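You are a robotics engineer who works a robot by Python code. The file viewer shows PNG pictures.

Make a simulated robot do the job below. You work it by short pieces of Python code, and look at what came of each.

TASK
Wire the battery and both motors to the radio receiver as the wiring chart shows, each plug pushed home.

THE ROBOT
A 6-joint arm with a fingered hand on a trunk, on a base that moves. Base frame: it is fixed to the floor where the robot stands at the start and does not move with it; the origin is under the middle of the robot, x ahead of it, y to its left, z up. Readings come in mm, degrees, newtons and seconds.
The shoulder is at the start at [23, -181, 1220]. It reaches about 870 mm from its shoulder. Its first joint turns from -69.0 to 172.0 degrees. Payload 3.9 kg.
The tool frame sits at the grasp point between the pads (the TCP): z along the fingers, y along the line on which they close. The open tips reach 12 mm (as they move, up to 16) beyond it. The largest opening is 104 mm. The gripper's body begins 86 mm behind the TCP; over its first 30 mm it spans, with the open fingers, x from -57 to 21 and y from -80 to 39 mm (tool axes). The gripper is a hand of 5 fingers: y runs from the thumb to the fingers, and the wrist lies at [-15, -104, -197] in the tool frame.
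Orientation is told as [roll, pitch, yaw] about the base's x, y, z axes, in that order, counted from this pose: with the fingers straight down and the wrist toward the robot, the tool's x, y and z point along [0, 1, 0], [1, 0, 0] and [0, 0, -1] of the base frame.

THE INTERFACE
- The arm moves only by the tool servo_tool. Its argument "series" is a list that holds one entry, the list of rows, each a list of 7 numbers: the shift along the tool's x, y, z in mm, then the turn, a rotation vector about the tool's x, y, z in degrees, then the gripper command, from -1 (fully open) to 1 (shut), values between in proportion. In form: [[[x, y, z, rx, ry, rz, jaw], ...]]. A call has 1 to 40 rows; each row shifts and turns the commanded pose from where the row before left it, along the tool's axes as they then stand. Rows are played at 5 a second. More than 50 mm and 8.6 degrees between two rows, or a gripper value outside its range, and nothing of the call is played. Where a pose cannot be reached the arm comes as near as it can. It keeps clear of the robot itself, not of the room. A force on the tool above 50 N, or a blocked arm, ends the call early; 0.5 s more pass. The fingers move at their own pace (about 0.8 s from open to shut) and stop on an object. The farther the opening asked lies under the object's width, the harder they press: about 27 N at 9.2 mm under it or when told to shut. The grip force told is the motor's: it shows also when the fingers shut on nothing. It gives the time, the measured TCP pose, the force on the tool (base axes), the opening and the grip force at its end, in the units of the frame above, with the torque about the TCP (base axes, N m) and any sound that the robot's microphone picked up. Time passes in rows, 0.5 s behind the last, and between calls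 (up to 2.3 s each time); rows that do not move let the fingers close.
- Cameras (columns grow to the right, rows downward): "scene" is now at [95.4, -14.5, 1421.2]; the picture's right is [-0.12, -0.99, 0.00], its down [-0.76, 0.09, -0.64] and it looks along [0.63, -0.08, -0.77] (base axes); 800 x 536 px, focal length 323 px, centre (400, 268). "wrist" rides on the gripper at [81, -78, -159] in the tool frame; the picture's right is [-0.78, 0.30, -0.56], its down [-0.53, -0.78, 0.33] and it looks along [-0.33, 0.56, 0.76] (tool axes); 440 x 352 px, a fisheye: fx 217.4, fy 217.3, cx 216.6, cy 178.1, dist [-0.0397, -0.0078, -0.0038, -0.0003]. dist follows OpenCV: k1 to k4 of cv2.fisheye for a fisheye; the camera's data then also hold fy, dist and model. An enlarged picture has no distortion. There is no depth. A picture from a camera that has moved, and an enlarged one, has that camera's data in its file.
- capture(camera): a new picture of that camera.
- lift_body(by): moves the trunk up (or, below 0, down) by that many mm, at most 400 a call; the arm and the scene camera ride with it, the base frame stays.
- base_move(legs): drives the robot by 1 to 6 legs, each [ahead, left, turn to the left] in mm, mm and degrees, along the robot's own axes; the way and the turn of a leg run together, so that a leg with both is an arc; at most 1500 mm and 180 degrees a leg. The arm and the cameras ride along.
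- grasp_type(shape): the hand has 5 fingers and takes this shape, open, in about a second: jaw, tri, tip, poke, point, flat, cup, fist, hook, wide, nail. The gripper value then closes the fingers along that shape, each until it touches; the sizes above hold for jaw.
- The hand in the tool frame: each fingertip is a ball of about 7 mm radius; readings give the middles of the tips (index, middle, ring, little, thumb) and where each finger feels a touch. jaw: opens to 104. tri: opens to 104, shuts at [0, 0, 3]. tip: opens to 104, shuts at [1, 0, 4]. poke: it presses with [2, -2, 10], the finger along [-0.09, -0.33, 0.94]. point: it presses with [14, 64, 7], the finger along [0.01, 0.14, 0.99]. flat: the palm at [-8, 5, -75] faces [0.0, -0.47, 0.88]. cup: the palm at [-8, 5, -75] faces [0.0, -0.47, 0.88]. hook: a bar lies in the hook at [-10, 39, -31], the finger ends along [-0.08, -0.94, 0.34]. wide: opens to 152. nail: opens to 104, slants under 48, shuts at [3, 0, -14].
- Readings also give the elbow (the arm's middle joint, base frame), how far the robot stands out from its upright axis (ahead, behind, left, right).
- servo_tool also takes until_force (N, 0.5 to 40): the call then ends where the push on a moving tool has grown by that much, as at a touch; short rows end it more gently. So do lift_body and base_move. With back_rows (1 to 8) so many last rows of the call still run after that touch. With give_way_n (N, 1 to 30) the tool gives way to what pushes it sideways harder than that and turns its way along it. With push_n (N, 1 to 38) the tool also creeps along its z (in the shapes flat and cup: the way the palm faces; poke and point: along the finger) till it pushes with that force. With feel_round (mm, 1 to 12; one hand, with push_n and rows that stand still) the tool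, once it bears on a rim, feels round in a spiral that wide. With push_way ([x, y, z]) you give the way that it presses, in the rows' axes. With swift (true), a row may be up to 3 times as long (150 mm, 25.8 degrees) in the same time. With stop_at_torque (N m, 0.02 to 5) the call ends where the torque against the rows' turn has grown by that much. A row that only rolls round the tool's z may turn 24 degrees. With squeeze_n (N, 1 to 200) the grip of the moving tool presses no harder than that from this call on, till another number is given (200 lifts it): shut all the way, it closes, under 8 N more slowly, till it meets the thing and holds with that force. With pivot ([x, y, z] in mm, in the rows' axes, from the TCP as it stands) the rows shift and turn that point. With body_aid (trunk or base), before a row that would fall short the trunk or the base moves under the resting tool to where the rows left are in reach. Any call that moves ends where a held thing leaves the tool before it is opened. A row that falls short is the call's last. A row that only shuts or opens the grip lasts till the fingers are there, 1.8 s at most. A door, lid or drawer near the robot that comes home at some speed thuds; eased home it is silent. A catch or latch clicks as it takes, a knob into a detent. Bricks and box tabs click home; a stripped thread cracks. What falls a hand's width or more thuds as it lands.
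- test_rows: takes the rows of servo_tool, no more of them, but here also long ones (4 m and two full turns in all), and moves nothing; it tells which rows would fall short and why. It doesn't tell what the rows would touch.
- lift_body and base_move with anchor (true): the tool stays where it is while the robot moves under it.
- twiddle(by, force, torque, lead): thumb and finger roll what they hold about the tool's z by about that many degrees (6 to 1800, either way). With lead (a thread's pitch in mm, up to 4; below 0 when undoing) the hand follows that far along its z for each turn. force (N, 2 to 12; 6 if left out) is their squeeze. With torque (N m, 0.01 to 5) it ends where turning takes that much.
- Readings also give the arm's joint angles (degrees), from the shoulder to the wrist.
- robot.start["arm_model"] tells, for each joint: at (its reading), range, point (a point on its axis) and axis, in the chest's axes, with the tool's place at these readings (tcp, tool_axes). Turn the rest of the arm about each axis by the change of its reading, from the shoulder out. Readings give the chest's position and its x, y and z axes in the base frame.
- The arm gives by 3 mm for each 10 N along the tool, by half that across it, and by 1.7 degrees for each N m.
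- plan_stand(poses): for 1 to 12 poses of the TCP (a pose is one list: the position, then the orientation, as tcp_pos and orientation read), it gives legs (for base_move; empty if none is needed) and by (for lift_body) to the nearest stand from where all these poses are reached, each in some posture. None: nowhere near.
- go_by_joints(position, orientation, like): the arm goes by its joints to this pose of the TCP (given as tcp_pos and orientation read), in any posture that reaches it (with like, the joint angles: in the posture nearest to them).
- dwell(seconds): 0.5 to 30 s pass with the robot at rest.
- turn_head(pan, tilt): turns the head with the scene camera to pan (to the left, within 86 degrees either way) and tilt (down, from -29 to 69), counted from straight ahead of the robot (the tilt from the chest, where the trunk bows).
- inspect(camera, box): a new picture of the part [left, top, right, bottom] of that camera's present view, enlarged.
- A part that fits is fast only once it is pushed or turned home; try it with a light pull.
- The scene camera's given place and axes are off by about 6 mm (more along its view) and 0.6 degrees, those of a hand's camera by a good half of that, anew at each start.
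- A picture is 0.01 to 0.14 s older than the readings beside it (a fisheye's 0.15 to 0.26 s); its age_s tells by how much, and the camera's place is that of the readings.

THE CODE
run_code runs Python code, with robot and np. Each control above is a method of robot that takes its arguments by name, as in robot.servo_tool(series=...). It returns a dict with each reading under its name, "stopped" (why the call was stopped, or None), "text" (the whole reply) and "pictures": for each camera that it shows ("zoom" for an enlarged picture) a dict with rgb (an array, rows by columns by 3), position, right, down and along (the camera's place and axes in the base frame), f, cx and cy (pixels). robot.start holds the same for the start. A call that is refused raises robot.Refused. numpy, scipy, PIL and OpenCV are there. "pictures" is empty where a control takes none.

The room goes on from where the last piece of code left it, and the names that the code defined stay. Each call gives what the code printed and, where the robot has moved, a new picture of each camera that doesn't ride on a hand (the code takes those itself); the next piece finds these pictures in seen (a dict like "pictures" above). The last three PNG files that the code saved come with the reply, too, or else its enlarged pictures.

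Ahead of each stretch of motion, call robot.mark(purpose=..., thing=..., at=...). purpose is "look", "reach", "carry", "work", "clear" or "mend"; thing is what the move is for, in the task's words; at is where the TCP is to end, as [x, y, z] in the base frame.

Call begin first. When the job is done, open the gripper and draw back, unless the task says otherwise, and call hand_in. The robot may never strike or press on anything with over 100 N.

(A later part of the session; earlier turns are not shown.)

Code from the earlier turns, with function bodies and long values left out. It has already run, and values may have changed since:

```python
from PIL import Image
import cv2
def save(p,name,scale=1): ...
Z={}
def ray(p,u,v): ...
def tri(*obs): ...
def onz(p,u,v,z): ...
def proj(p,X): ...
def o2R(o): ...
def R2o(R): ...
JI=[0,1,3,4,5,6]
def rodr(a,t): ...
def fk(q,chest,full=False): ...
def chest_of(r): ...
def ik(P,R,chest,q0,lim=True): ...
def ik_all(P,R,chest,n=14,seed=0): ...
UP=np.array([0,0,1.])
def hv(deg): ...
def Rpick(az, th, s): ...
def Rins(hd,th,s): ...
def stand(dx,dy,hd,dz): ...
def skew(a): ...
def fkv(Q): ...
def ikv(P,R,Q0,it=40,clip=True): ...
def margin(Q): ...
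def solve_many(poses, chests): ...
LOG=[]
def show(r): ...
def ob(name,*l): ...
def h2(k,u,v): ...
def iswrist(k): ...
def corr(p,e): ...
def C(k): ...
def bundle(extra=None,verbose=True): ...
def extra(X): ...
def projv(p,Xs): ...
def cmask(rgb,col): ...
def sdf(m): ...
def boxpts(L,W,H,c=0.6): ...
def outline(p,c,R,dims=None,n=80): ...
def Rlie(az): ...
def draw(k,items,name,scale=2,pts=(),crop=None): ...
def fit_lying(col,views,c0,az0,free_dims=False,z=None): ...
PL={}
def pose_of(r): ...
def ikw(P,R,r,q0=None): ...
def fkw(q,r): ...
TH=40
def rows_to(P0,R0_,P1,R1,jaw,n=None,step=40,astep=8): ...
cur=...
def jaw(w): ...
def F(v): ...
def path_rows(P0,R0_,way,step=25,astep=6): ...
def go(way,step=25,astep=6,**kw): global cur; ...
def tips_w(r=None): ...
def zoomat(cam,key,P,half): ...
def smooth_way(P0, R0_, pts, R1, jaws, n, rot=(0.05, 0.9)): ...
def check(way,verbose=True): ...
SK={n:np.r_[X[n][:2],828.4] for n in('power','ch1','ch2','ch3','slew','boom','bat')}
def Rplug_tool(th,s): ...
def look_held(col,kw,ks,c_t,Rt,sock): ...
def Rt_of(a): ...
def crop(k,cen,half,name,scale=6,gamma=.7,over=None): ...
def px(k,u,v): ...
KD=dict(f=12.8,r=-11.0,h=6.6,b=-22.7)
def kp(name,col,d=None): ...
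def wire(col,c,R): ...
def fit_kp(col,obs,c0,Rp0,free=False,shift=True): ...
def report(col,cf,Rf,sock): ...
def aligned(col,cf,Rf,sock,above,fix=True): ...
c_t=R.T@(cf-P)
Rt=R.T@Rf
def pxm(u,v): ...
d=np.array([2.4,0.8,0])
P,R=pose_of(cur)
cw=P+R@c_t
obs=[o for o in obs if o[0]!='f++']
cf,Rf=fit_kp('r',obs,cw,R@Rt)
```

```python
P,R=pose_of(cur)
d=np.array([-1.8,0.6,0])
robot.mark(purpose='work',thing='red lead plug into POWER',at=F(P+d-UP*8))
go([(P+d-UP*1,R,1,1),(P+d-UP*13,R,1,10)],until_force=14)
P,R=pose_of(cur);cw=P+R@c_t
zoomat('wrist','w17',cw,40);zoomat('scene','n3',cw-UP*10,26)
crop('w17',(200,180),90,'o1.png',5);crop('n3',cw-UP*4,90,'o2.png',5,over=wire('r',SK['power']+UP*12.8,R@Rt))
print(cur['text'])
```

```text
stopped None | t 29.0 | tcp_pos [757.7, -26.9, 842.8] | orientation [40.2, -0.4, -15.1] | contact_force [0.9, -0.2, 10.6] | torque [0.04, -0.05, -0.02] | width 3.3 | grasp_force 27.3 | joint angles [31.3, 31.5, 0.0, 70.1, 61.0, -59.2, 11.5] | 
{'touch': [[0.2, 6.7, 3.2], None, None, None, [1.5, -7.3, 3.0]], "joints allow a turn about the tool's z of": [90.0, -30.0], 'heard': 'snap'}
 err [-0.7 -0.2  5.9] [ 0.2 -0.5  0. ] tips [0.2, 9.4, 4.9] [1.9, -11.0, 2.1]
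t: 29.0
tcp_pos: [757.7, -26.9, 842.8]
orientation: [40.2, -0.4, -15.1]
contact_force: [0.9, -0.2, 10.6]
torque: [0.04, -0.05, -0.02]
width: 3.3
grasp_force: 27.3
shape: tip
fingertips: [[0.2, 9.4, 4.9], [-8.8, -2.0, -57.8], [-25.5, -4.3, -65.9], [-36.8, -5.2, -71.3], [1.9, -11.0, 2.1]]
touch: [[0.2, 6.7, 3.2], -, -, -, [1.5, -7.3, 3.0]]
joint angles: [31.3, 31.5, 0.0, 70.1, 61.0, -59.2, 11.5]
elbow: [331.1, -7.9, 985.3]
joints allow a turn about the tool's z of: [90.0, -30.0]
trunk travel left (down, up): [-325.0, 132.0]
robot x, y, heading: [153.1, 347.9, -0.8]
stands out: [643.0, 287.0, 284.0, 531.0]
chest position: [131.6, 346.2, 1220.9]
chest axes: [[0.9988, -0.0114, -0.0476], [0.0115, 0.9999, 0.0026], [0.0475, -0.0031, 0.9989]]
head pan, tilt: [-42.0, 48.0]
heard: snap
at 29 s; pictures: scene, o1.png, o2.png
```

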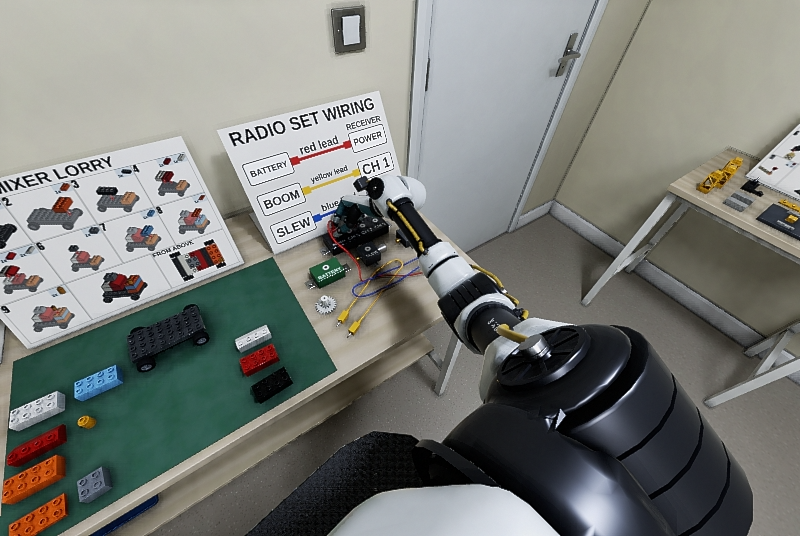

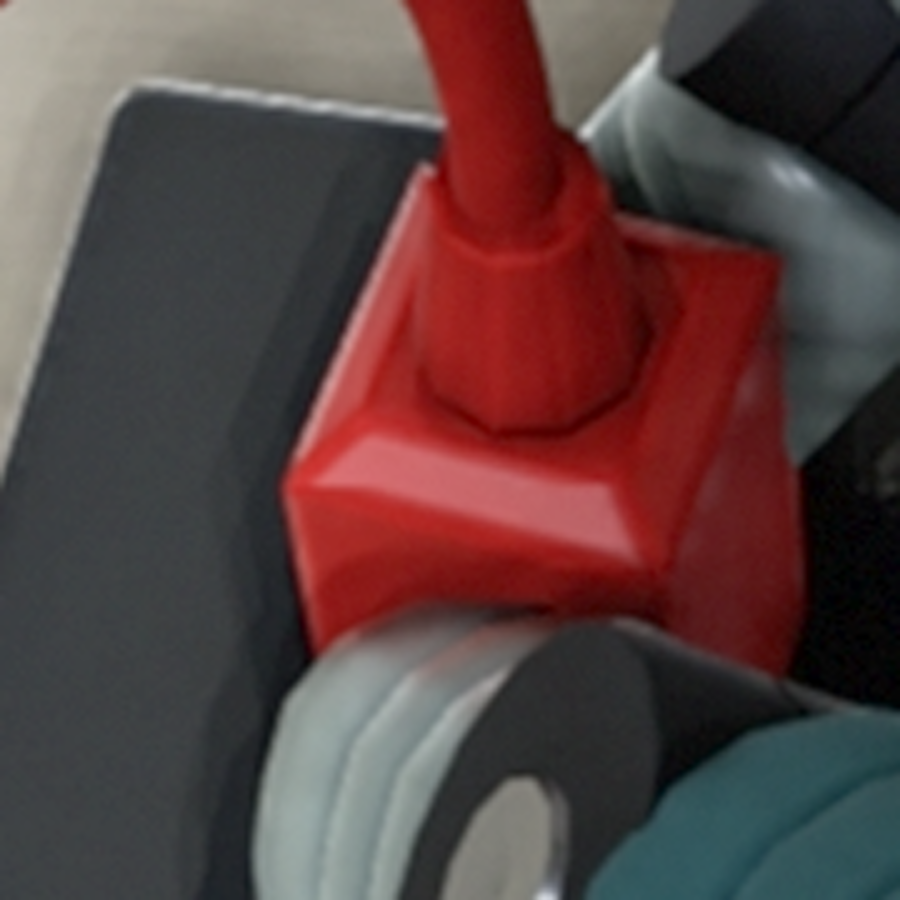

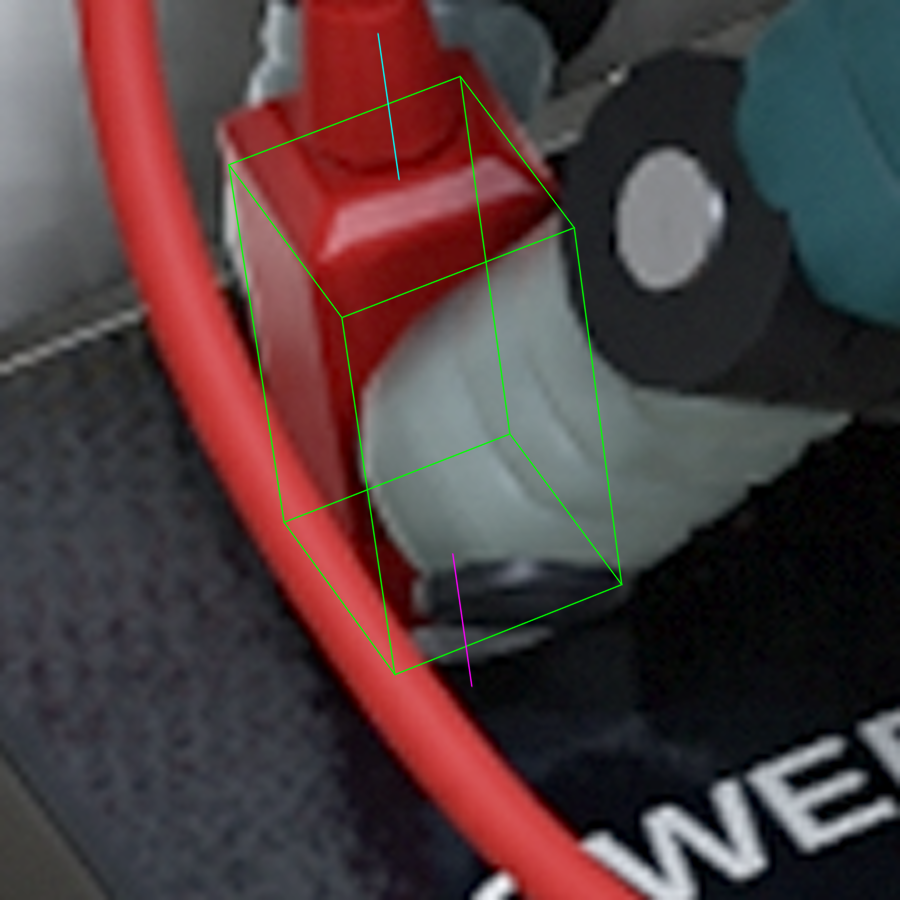

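```python
P,R=pose_of(cur)
go([(P-UP*4,R,1,4)],until_force=8)
zoomat('scene','n4',cw-UP*10,26)
crop('n4',cw-UP*4,90,'o2.png',5,over=wire('r',SK['power']+UP*12.8,R@Rt))
print(fkw(np.array(LOG[-2]['joint angles'])[JI],LOG[-2])[0],fkw(np.array(cur['joint angles'])[JI],cur)[0])
```

```text
stopped None | t 30.2 | tcp_pos [756.9, -26.7, 842.8] | orientation [40.3, -0.8, -15.1] | contact_force [0.9, -0.8, 17.3] | torque [0.02, -0.07, 0.01] | width 3.3 | grasp_force 27.1 | joint angles [31.4, 31.4, 0.0, 69.7, 61.2, -58.8, 11.1] | 
{'touch': [[1.5, 6.5, 4.0], None, None, None, [2.1, -6.9, 2.9]], "joints allow a turn about the tool's z of": [90.0, -30.0]}
 err [-0.8  0.2  4. ] [-0.  -0.4  0. ] tips [1.9, 8.6, 5.3] [2.0, -10.9, 2.8]
[757.  -24.8 846.7] [758.3 -23.1 847. ]
at 30 s; pictures: scene, o2.png
```

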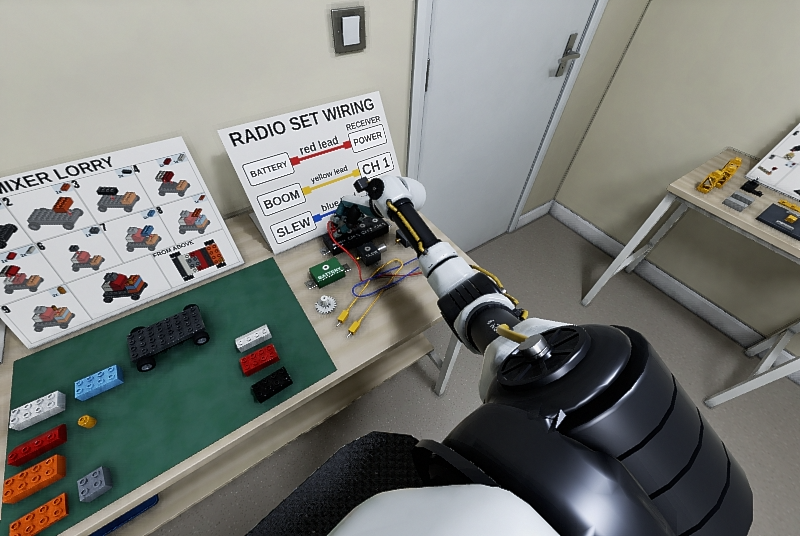

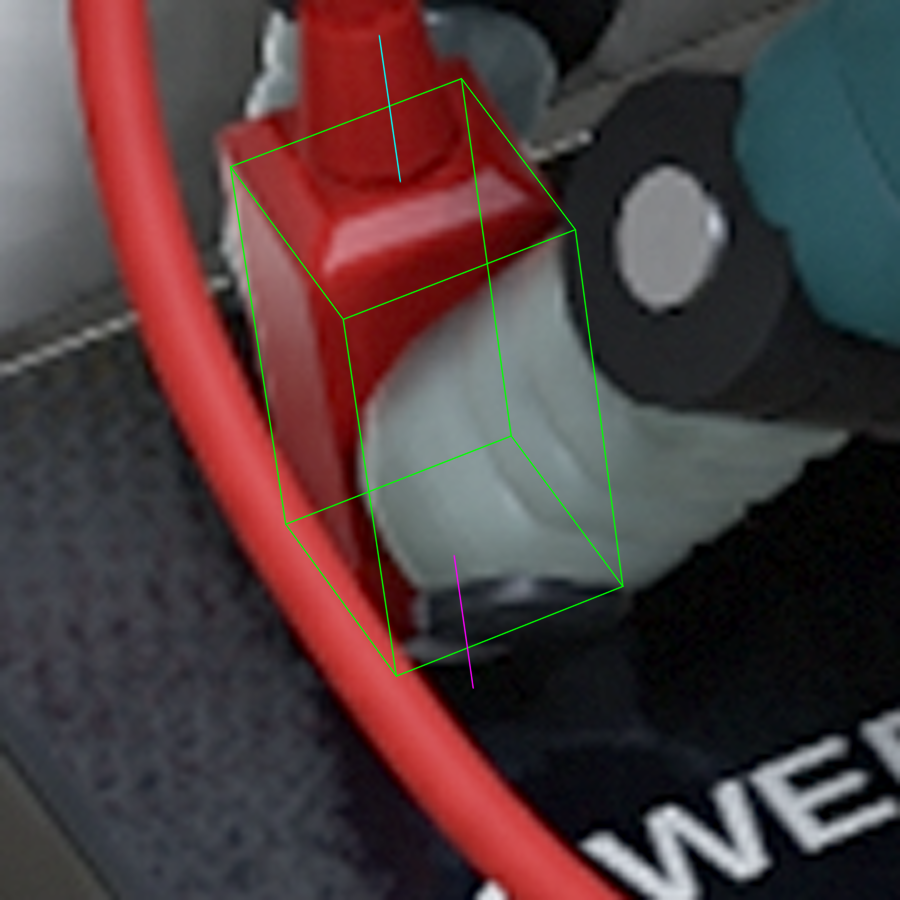

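```python
P,R=pose_of(cur)
robot.mark(purpose='work',thing='red lead plug in POWER, light pull',at=F(P+UP*2))
go([(P+UP*11.5,R,1,3),(P+UP*11.5,R,1,2)])
zoomat('scene','n5',cw-UP*10,26)
crop('n5',cw-UP*4,90,'o2.png',5,over=wire('r',SK['power']+UP*12.8,R@Rt))
```

```text
stopped None | t 31.3 | tcp_pos [758.3, -26.2, 844.5] | orientation [40.1, -0.1, -15.2] | contact_force [1.7, 0.7, 2.0] | torque [0.01, -0.01, -0.08] | width 3.3 | grasp_force 27.5 | joint angles [31.0, 31.6, 0.0, 71.0, 60.6, -59.8, 12.5] | 
{'mean force': [2.09, 1.36, 3.65], 'touch': [[1.6, 5.2, 4.0], None, None, None, [-0.2, -8.4, 2.2]], "joints allow a turn about the tool's z of": [90.0, -30.0]}
 err [ 1.4  0.5 -9.8] [-0.   0.7 -0.1] tips [0.7, 8.9, 4.4] [0.8, -11.0, 2.8]
at 31 s; pictures: scene, o2.png
```

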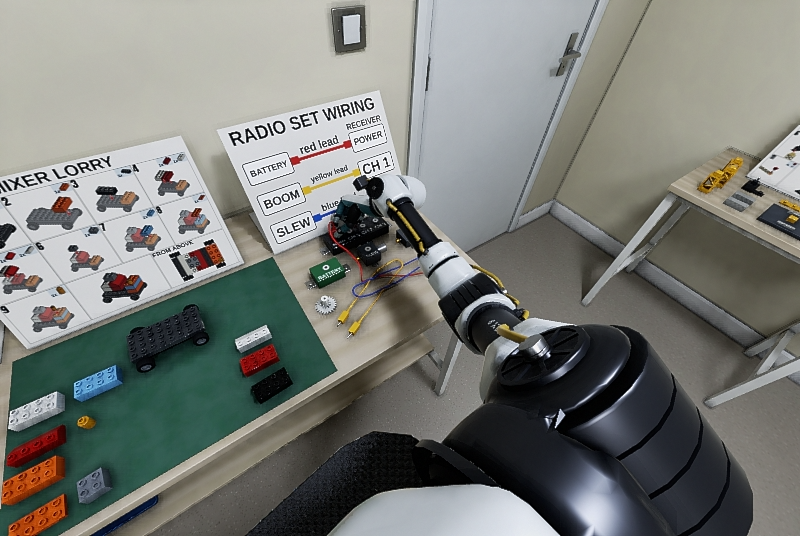

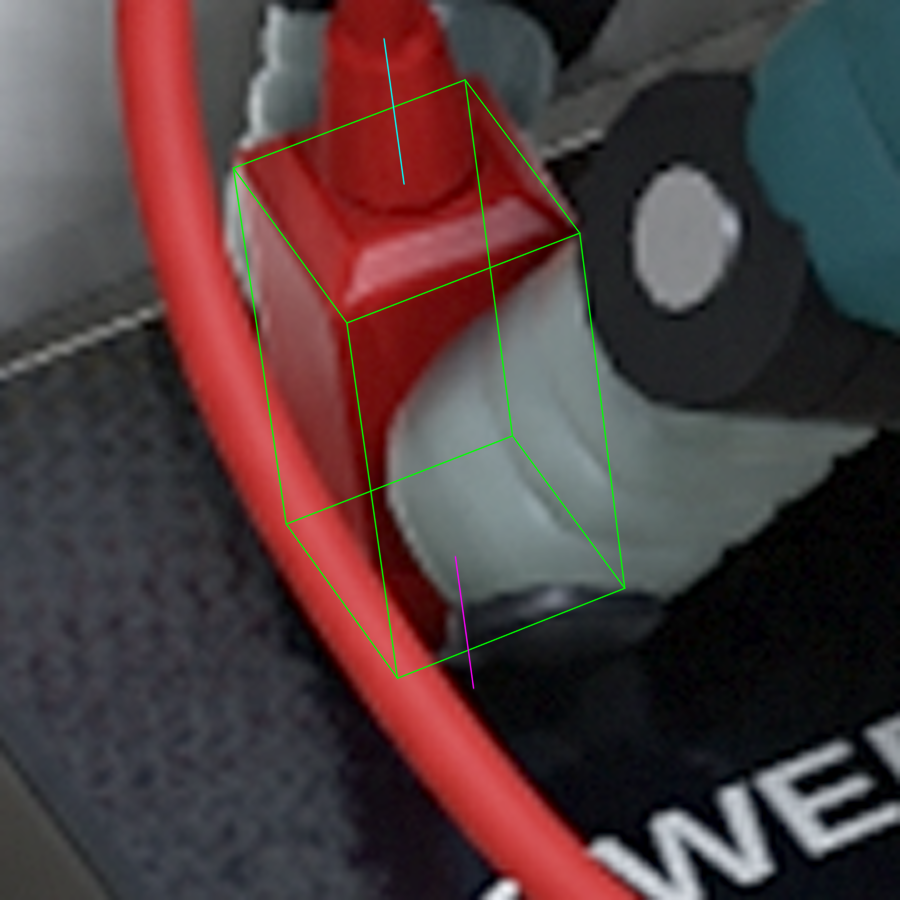

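```python
P,R=pose_of(cur)
go([(P+UP*4.5,R,1,2),(P+UP*4.5,R,1,2)])
zoomat('scene','n6',cw-UP*10,26)
crop('n6',cw-UP*4,90,'o2.png',5,over=wire('r',SK['power']+UP*12.8,R@Rt))
```

```text
stopped None | t 32.5 | tcp_pos [756.7, -24.3, 846.8] | orientation [40.1, 0.2, -15.1] | contact_force [3.0, 3.0, -1.0] | torque [0.01, 0.02, -0.01] | width 3.3 | grasp_force 26.9 | joint angles [30.6, 31.7, 0.0, 71.9, 60.5, -60.0, 13.2] | 
{'mean force': [2.42, 2.35, -1.12], 'touch': [[0.2, 6.2, 4.3], None, None, None, [-1.7, -7.0, 2.9]], "joints allow a turn about the tool's z of": [90.0, -40.0]}
 err [-1.6  1.9 -2.2] [0.1 0.3 0.1] tips [0.7, 8.9, 4.4] [-1.9, -12.5, 2.3]
at 33 s; pictures: scene, o2.png
```

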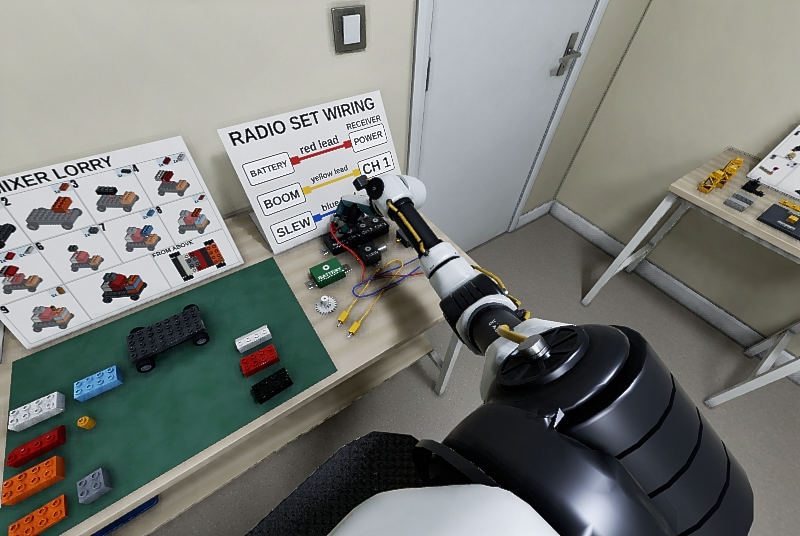

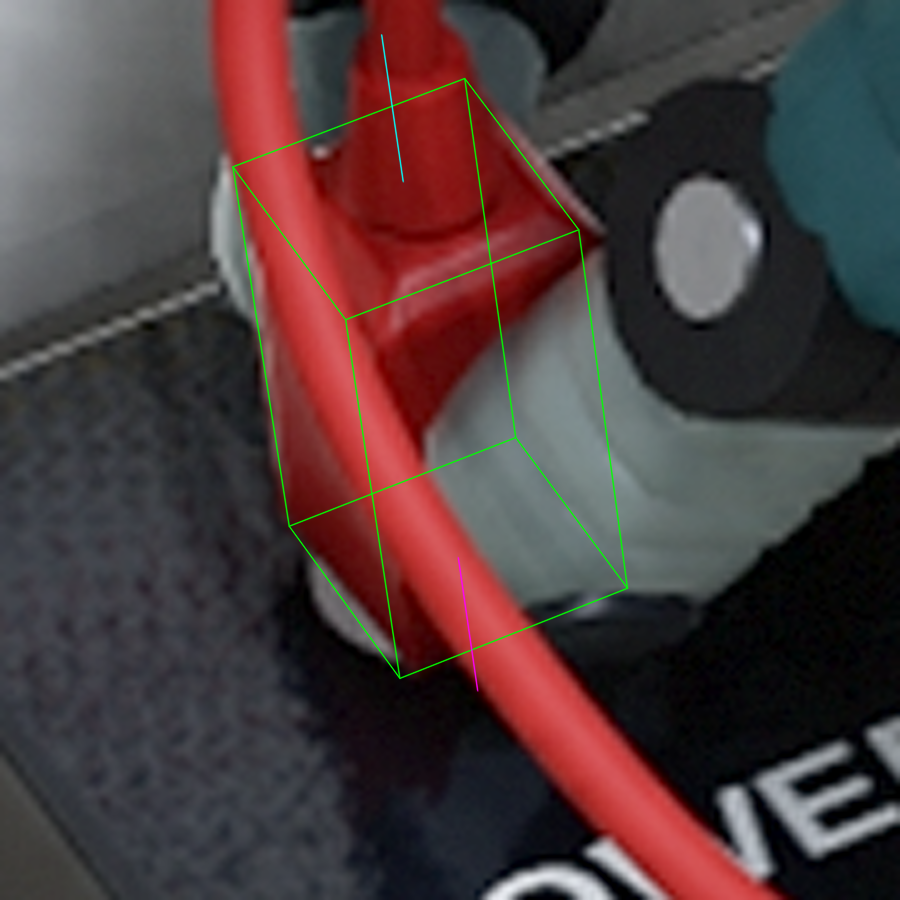

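```python
P,R=pose_of(cur)
go([(P+[1.5,1.5,3],R,1,1),(P+[1.5,1.5,3],R,1,2)])
zoomat('scene','n7',cw-UP*10,26)
crop('n7',cw-UP*4,90,'o2.png',5,over=wire('r',SK['power']+UP*12.8,R@Rt))
Z['o']=robot.inspect(camera='scene',box=[300,200,480,345])['pictures']['zoom'];save(Z['o'],'o1.png',2)
```

```text
stopped None | t 33.4 | tcp_pos [756.6, -25.0, 847.7] | orientation [39.9, 0.2, -15.1] | contact_force [-1.0, 1.0, -6.8] | torque [0.05, 0.02, 0.01] | width 3.3 | grasp_force 27.0 | joint angles [30.6, 31.6, 0.0, 72.3, 60.1, -60.3, 13.6] | 
{'mean force': [0.57, 1.53, -5.32], 'touch': [[1.7, 6.1, 3.4], None, None, None, [-2.0, -7.4, 3.5]], "joints allow a turn about the tool's z of": [90.0, -40.0]}
 err [-1.6 -2.2 -2.1] [-0.2  0.1  0. ] tips [1.9, 9.5, 3.8] [-2.7, -10.6, 1.8]
at 33 s; pictures: scene, o2.png, o1.png
```

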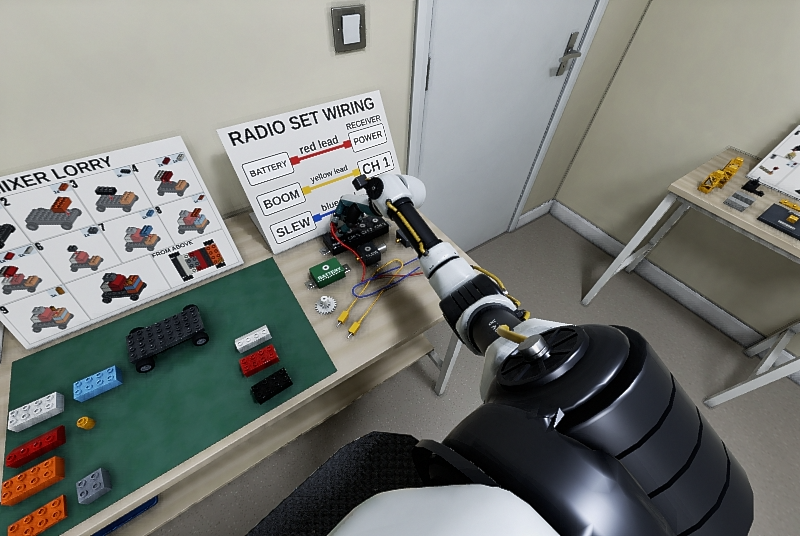

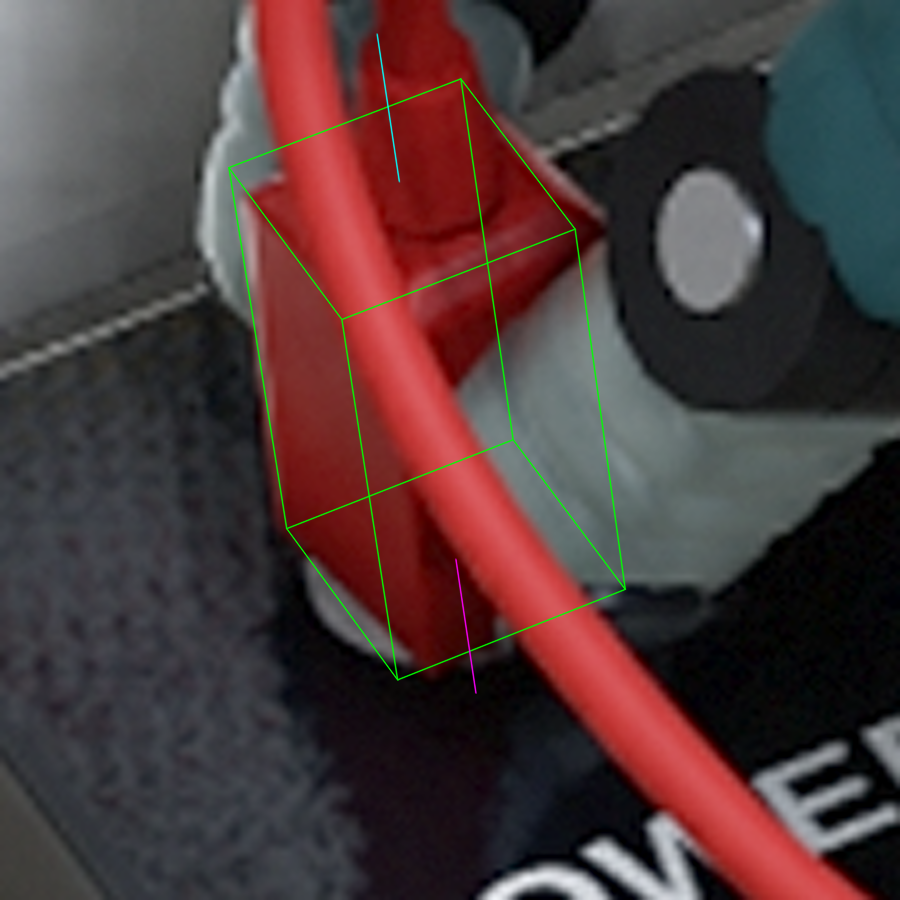

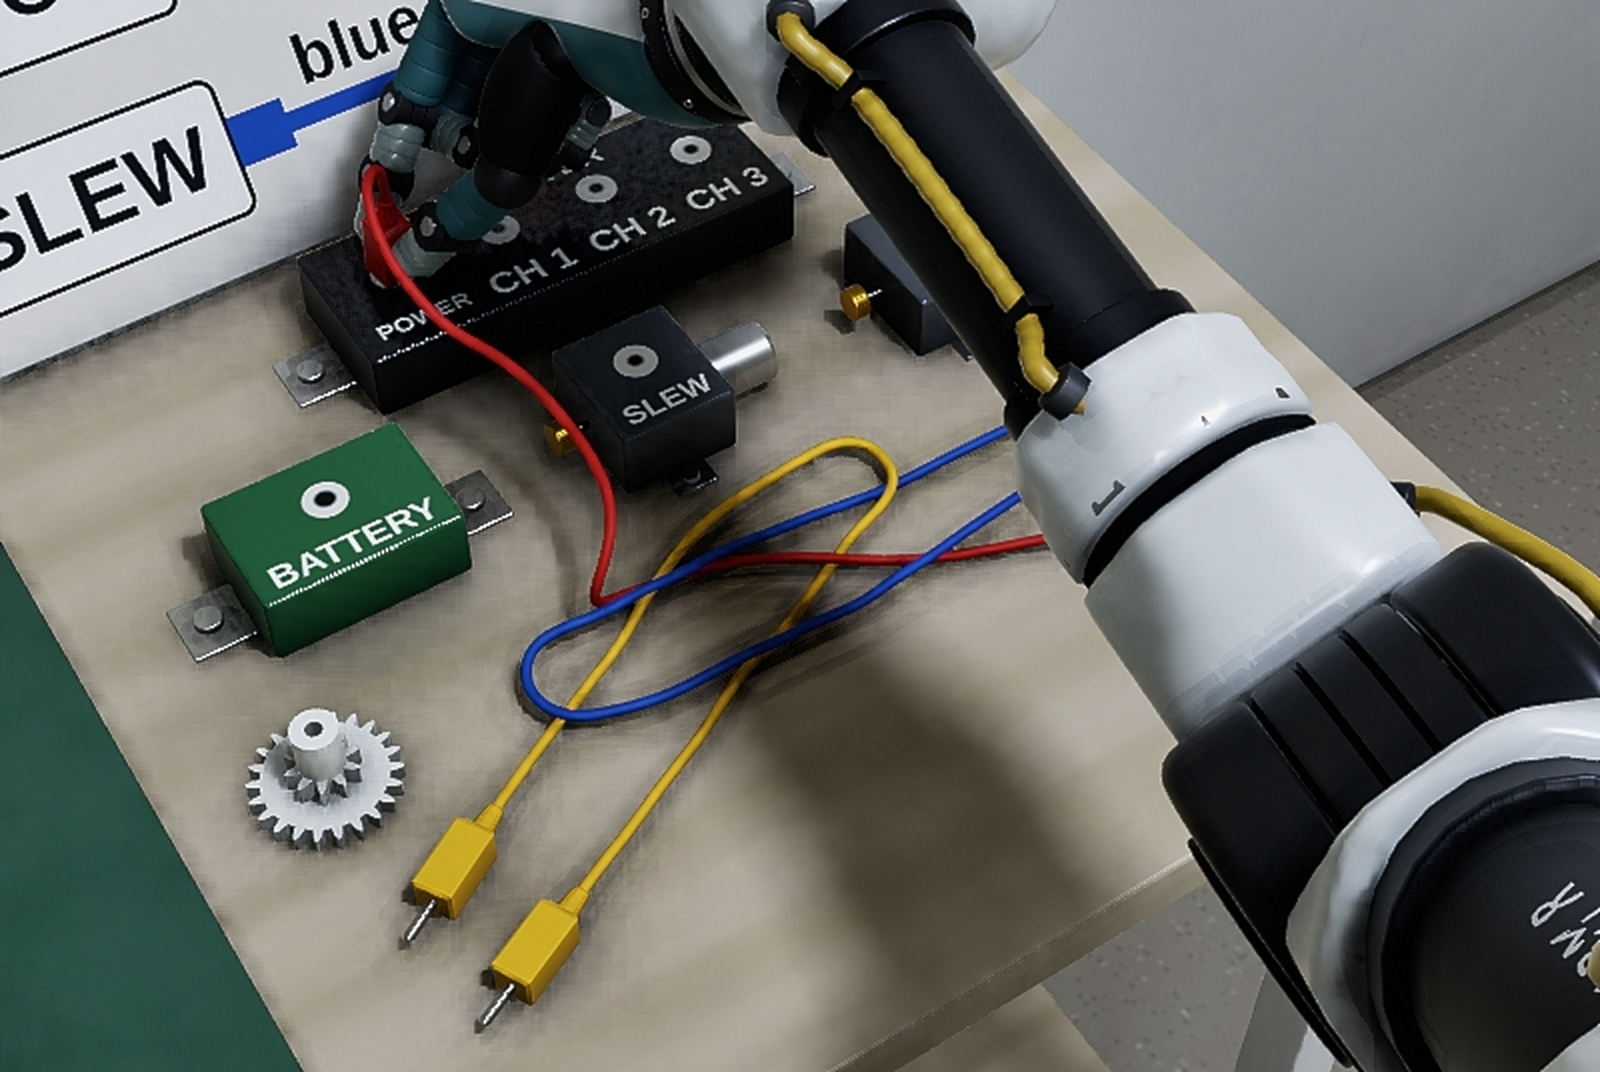

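```python
P,R=pose_of(cur)
robot.mark(purpose='clear',thing='red lead plug in POWER',at=F(P-R[:,2]*40))
go([(P-UP*3.5,R,1,1),(P-UP*3.5,R,jaw(30),2),(P-R[:,2]*36+UP*3,R,jaw(30),2)])
Z['p']=robot.inspect(camera='scene',box=[310,195,380,242])['pictures']['zoom']
zoomat('wrist','w18',SK['power']+UP*15,40)
crop('p',SK['power']+UP*16,90,'o2.png',5,over=wire('r',SK['power']+UP*12.8,R@Rt));save(Z['w18'],'o1.png',2)
PL['bn']=(np.array([550.0,-165.6,806.7]),-80.0)
c,az=PL['bn'];Rg=Rpick(az,TH,-1);ya=Rg[:,1]
P,R=pose_of(cur)
# index ball is to come down at (559,-143)
Pd=np.array([559,-142.5,808.5])-Rg@np.array([0,17.5,3.9])
way=smooth_way(P,R,[P+[-25,-25,25],[640,-115,915],Pd+[14,2,62],Pd+UP*24],Rg,jaw(20),20,rot=(0.05,0.8))
check(way)
```

```text
stopped None | t 35.8 | tcp_pos [749.7, -46.5, 880.6] | orientation [39.9, 0.1, -15.1] | contact_force [0.4, 0.4, 0.4] | torque [0.02, -0.02, 0.0] | width 33.1 | grasp_force 0.1 | joint angles [31.4, 35.9, 0.0, 74.4, 63.1, -63.0, 15.4] | 
{"joints allow a turn about the tool's z of": [100.0, -40.0]}
 err [-1.   0.8  2.3] [-0.  -0.1  0. ] tips [0.6, 22.7, 4.2] [-0.1, -23.5, 2.2]
[[ 746.  -50.  885.   31.   37.   74.   64.  -63.   15.    0. 1041.]
 [ 737.  -61.  896.   30.   37.   81.   54.  -67.   14.    0. 1054.]
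 [ 721.  -74.  908.   28.   38.   88.   45.  -71.   12.    0. 1059.]
 [ 695.  -90.  916.   23.   40.   96.   38.  -73.   10.    0. 1053.]
 [ 660. -107.  917.   15.   44.  105.   32.  -72.    9.    0. 1035.]
 [ 621. -122.  911.    3.   49.  113.   23.  -69.   10.    0. 1003.]
 [ 585. -133.  897.   -8.   51.  117.   11.  -65.   12.    0.  959.]
 [ 560. -140.  878.  -14.   45.  117.   -5.  -61.    7.    0.  907.]
 [ 548. -142.  859.  -16.   40.  115.  -15.  -57.    4.    0.  870.]
 [ 543. -143.  842.  -17.   38.  113.  -17.  -54.    4.    0.  853.]]
[ 541. -143.  835.  -18.   37.  112.  -18.  -53.    4.    0.  846.]
max row 21.2 6.2 margin 26.0 max dq 8.0
every row is in reach
at 36 s; pictures: scene, o2.png, o1.png
```

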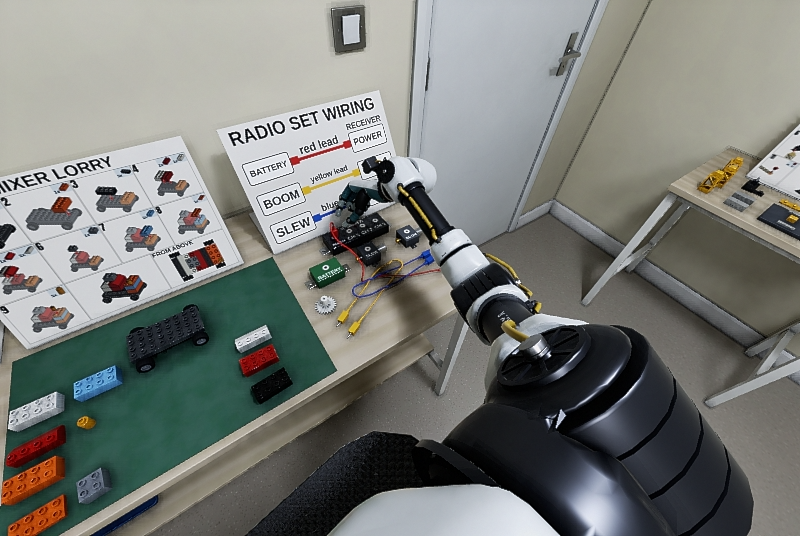

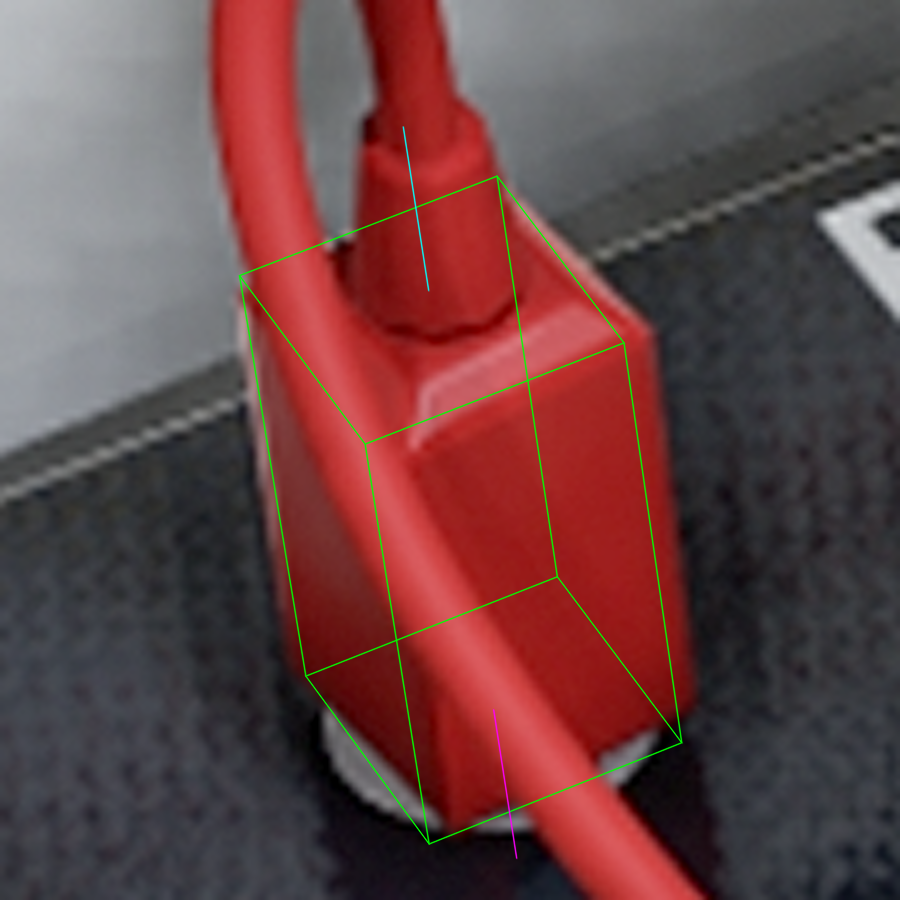

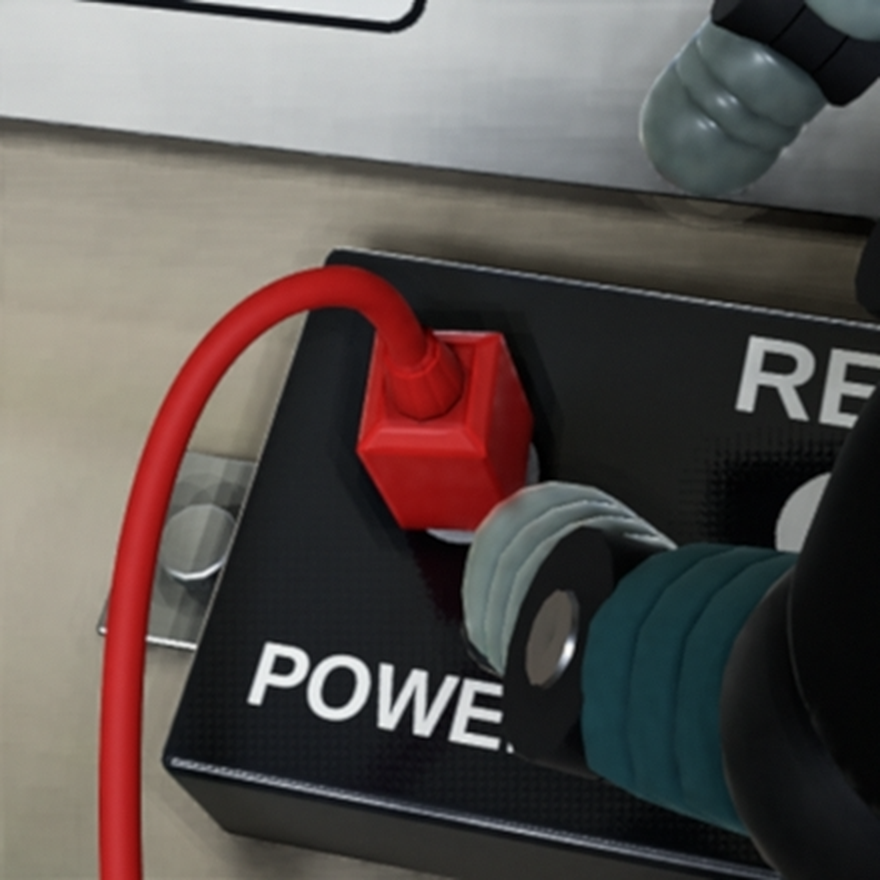

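```python
zoomat('scene','q',np.array([560,-165,806.]),26)
ok_=True
for n in('bn','bf'):
    x,e=fit_lying('b',['q'],*PL[n],z=806.7);print(n,x,round(e,2),PL[n])
    ok_&=np.linalg.norm(x[:2]-PL[n][0][:2])<2.5
draw('q',[('b',PL[n][0],Rlie(PL[n][1])) for n in('bn','bf')],'o2.png',1)
if ok_:
    robot.mark(purpose='reach',thing='blue lead plug',at=F(c+UP*4))
    go(way)
    print(tips_w()[::4])
    zoomat('wrist','w19',c+UP*10,45)
    draw('w19',[('b',PL[n][0],Rlie(PL[n][1])) for n in('bn','bf')],'o1.png',2,pts=[(t,7) for t in tips_w()[::4]])
```

```text
bn [ 552.3 -160.6  806.7  -92.8] 0.56 (array([ 550. , -165.6,  806.7]), -80.0)
bf [ 573.1 -170.4  806.7 -100. ] 0.68 (array([ 570.4, -176.1,  806.7]), np.float64(-87.04139136657369))
at 36 s; pictures: o2.png
```

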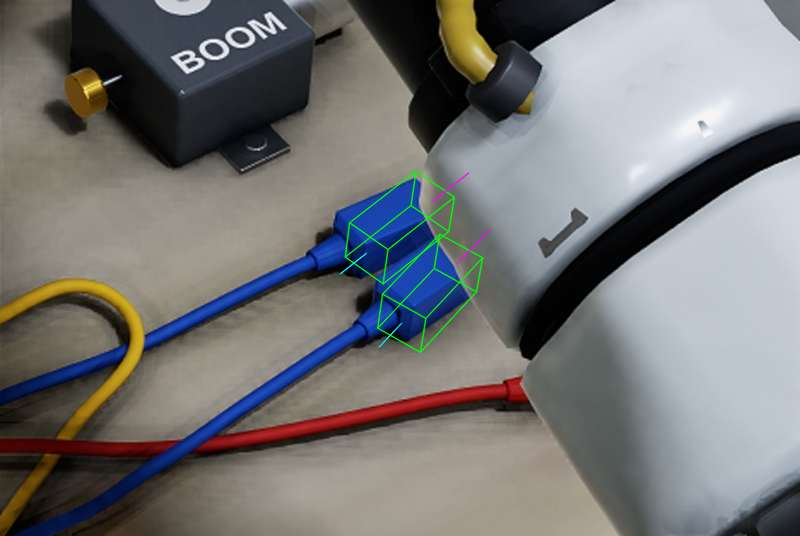

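```python
PL['bn']=(np.array([552.3,-160.6,806.7]),-93.);PL['bf']=(np.array([573.1,-170.4,806.7]),-100.)
c,az=PL['bn'];Rg=Rpick(az,TH,-1)
P,R=pose_of(cur)
Pd=np.array([566,-139,808.5])-Rg@np.array([0,17.5,3.9])
way=smooth_way(P,R,[P+[-25,-25,25],[645,-115,912],Pd+[16,2,60],Pd+UP*24],Rg,jaw(20),20,rot=(0.05,0.8))
check(way,False)
robot.mark(purpose='reach',thing='blue lead plug',at=F(c+UP*4))
go(way)
print(tips_w()[::4])
zoomat('wrist','w19',c+UP*10,45)
for n in('bn','bf'):
    x,e=fit_lying('b',['w19'],*PL[n]);print(n,x,round(e,2))
    x,e=fit_lying('b',['w19'],*PL[n],z=806.5);print(n,x,round(e,2))
draw('w19',[('b',PL[n][0],Rlie(PL[n][1])) for n in('bn','bf')],'o1.png',2,pts=[(t,7) for t in tips_w()[::4]])
```

```text
max row 20.0 6.0 margin 31.0 max dq 8.0
every row is in reach
stopped None | t 40.8 | tcp_pos [551.6, -135.0, 835.7] | orientation [-49.8, 0.0, -2.9] | contact_force [0.7, -0.1, 0.2] | torque [-0.03, 0.0, 0.01] | width 16.8 | grasp_force 0.0 | joint angles [-6.0, 24.6, 0.0, 107.5, -26.3, -64.8, 0.7] | 
{"joints allow a turn about the tool's z of": [150.0, -100.0]}
 err [2.9 0.1 0.7] [ 0.2 -0.   0.1] tips [-0.4, 17.4, 3.8] [-0.4, -17.7, 3.0]
[array([ 568.8, -139. ,  833.6]), array([ 533.8, -136.7,  834.1])]
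bn [ 555.3 -173.6  803.   -88.7] 0.27
bn [ 552.  -161.9  806.5  -89. ] 0.27
bf [ 573.8 -174.9  804.7 -100. ] 0.21
bf [ 571.4 -169.2  806.5  -98.3] 0.32
at 41 s; pictures: scene, o1.png
```

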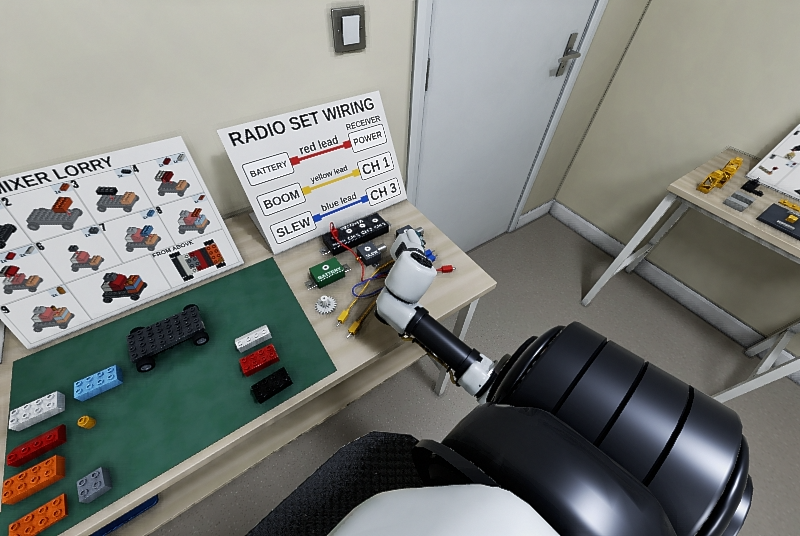

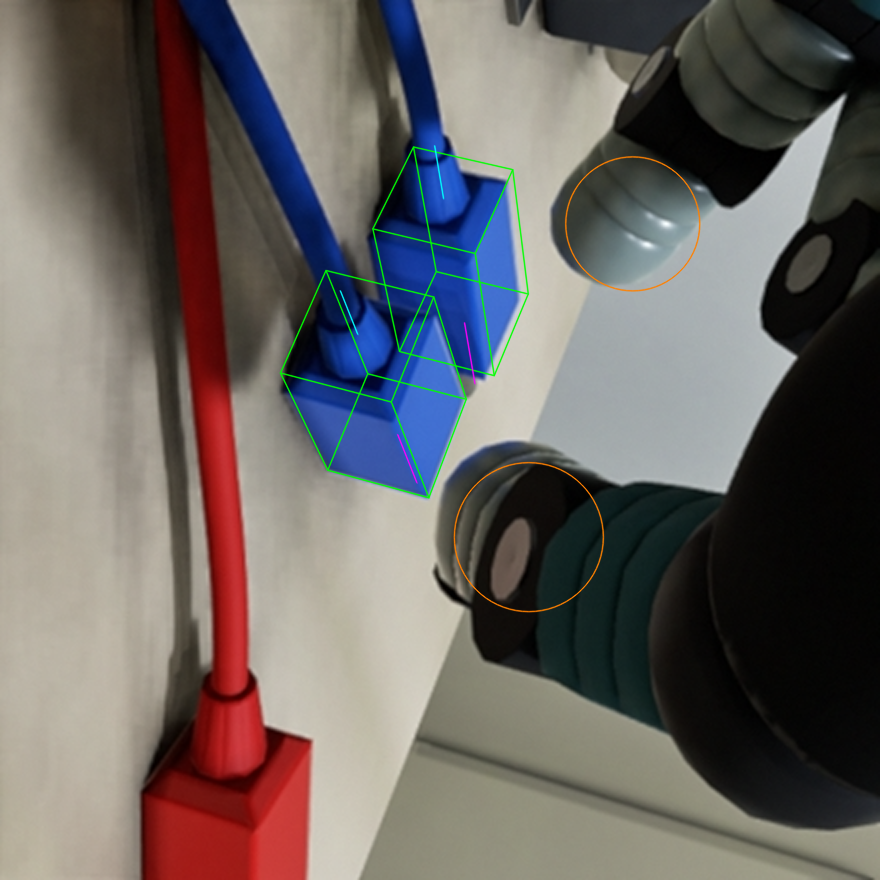

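```python
def boxpts(L,W,H,c=0):
    h=KD['h'];P=[]
    for b in(-1,1):
        for d in(-1,1): P+=[[KD['f'],b*h,d*h],[KD['r'],b*h,d*h],[KD['r']-1.6,b*(h-1.8),d*(h-1.8)]]
    return np.array(P)
def draw2(k,items,name,scale=2,pts=()):
    p=C(k);im=cv2.resize(np.ascontiguousarray(Z[k]['rgb']).astype(np.uint8),None,fx=scale,fy=scale,interpolation=cv2.INTER_CUBIC)
    T=lambda uv:tuple(int(round(((x+.5)*scale-.5)*8)) for x in uv)
    for col,c,R in items:
        for seg,colr in wire(col,c,R):
            uv=projv(p,seg)
            for a,b in zip(uv[:-1],uv[1:]): cv2.line(im,T(a),T(b),colr,1,cv2.LINE_AA,3)
    for P,rad in pts:
        uv=projv(p,P)[0];d=(np.array(P)-p['position'])@p['along']
        cv2.circle(im,T(uv),int(8*scale*rad*p['f']/d),(255,128,0),1,cv2.LINE_AA,3)
    Image.fromarray(im).save(name)
zoomat('scene','q2',np.array([555,-165,806.]),26)
for n,b in(('bn',[('w19',337,307),('q',363,327)]),('bf',[('w19',430,150),('q',313,262)])):
    x,e=fit_lying('b',['w19','q'],*PL[n]);print(n,x,round(e,2));PL[n]=(x[:3],x[3])
    print('  boot',tri((C('w19'),*h2(*b[0])[1:]),(C('q'),*b[1][1:])),'model',x[:3]-hv(x[3])*22.8)
its=[('b',PL[n][0],Rlie(PL[n][1])) for n in('bn','bf')]
draw2('w19',its,'o1.png',2,pts=[(t,7) for t in tips_w()[::4]]);draw2('q2',its,'o2.png',2,pts=[(t,7) for t in tips_w()[::4]])
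def tcp_cam(k):
    # TCP as the wrist camera's reading gives it
    P,R=pose_of(cur);return Z[k]['position']-R@np.array([81.5,-78.1,-158.8])
print(tcp_cam('w19'),pose_of(cur)[0],fkw(np.array(cur['joint angles'])[JI],cur)[0]+[0,-2.5,-2.6])
```

```text
bn [ 552.5 -161.4  806.3  -91.7] 0.31
  boot (array([ 554.9, -147.1,  803.6]), [0.2, 0.2]) model [ 553.2 -138.6  806.3]
bf [ 573.7 -174.   804.8 -100.4] 0.21
  boot (array([ 577.9, -152.3,  804.8]), [0.4, 0.4]) model [ 577.8 -151.5  804.8]
[ 552.8 -135.4  834.7] [ 551.6 -135.   835.7] [ 550.  -134.6  836.2]
at 41 s; pictures: o1.png, o2.png
```

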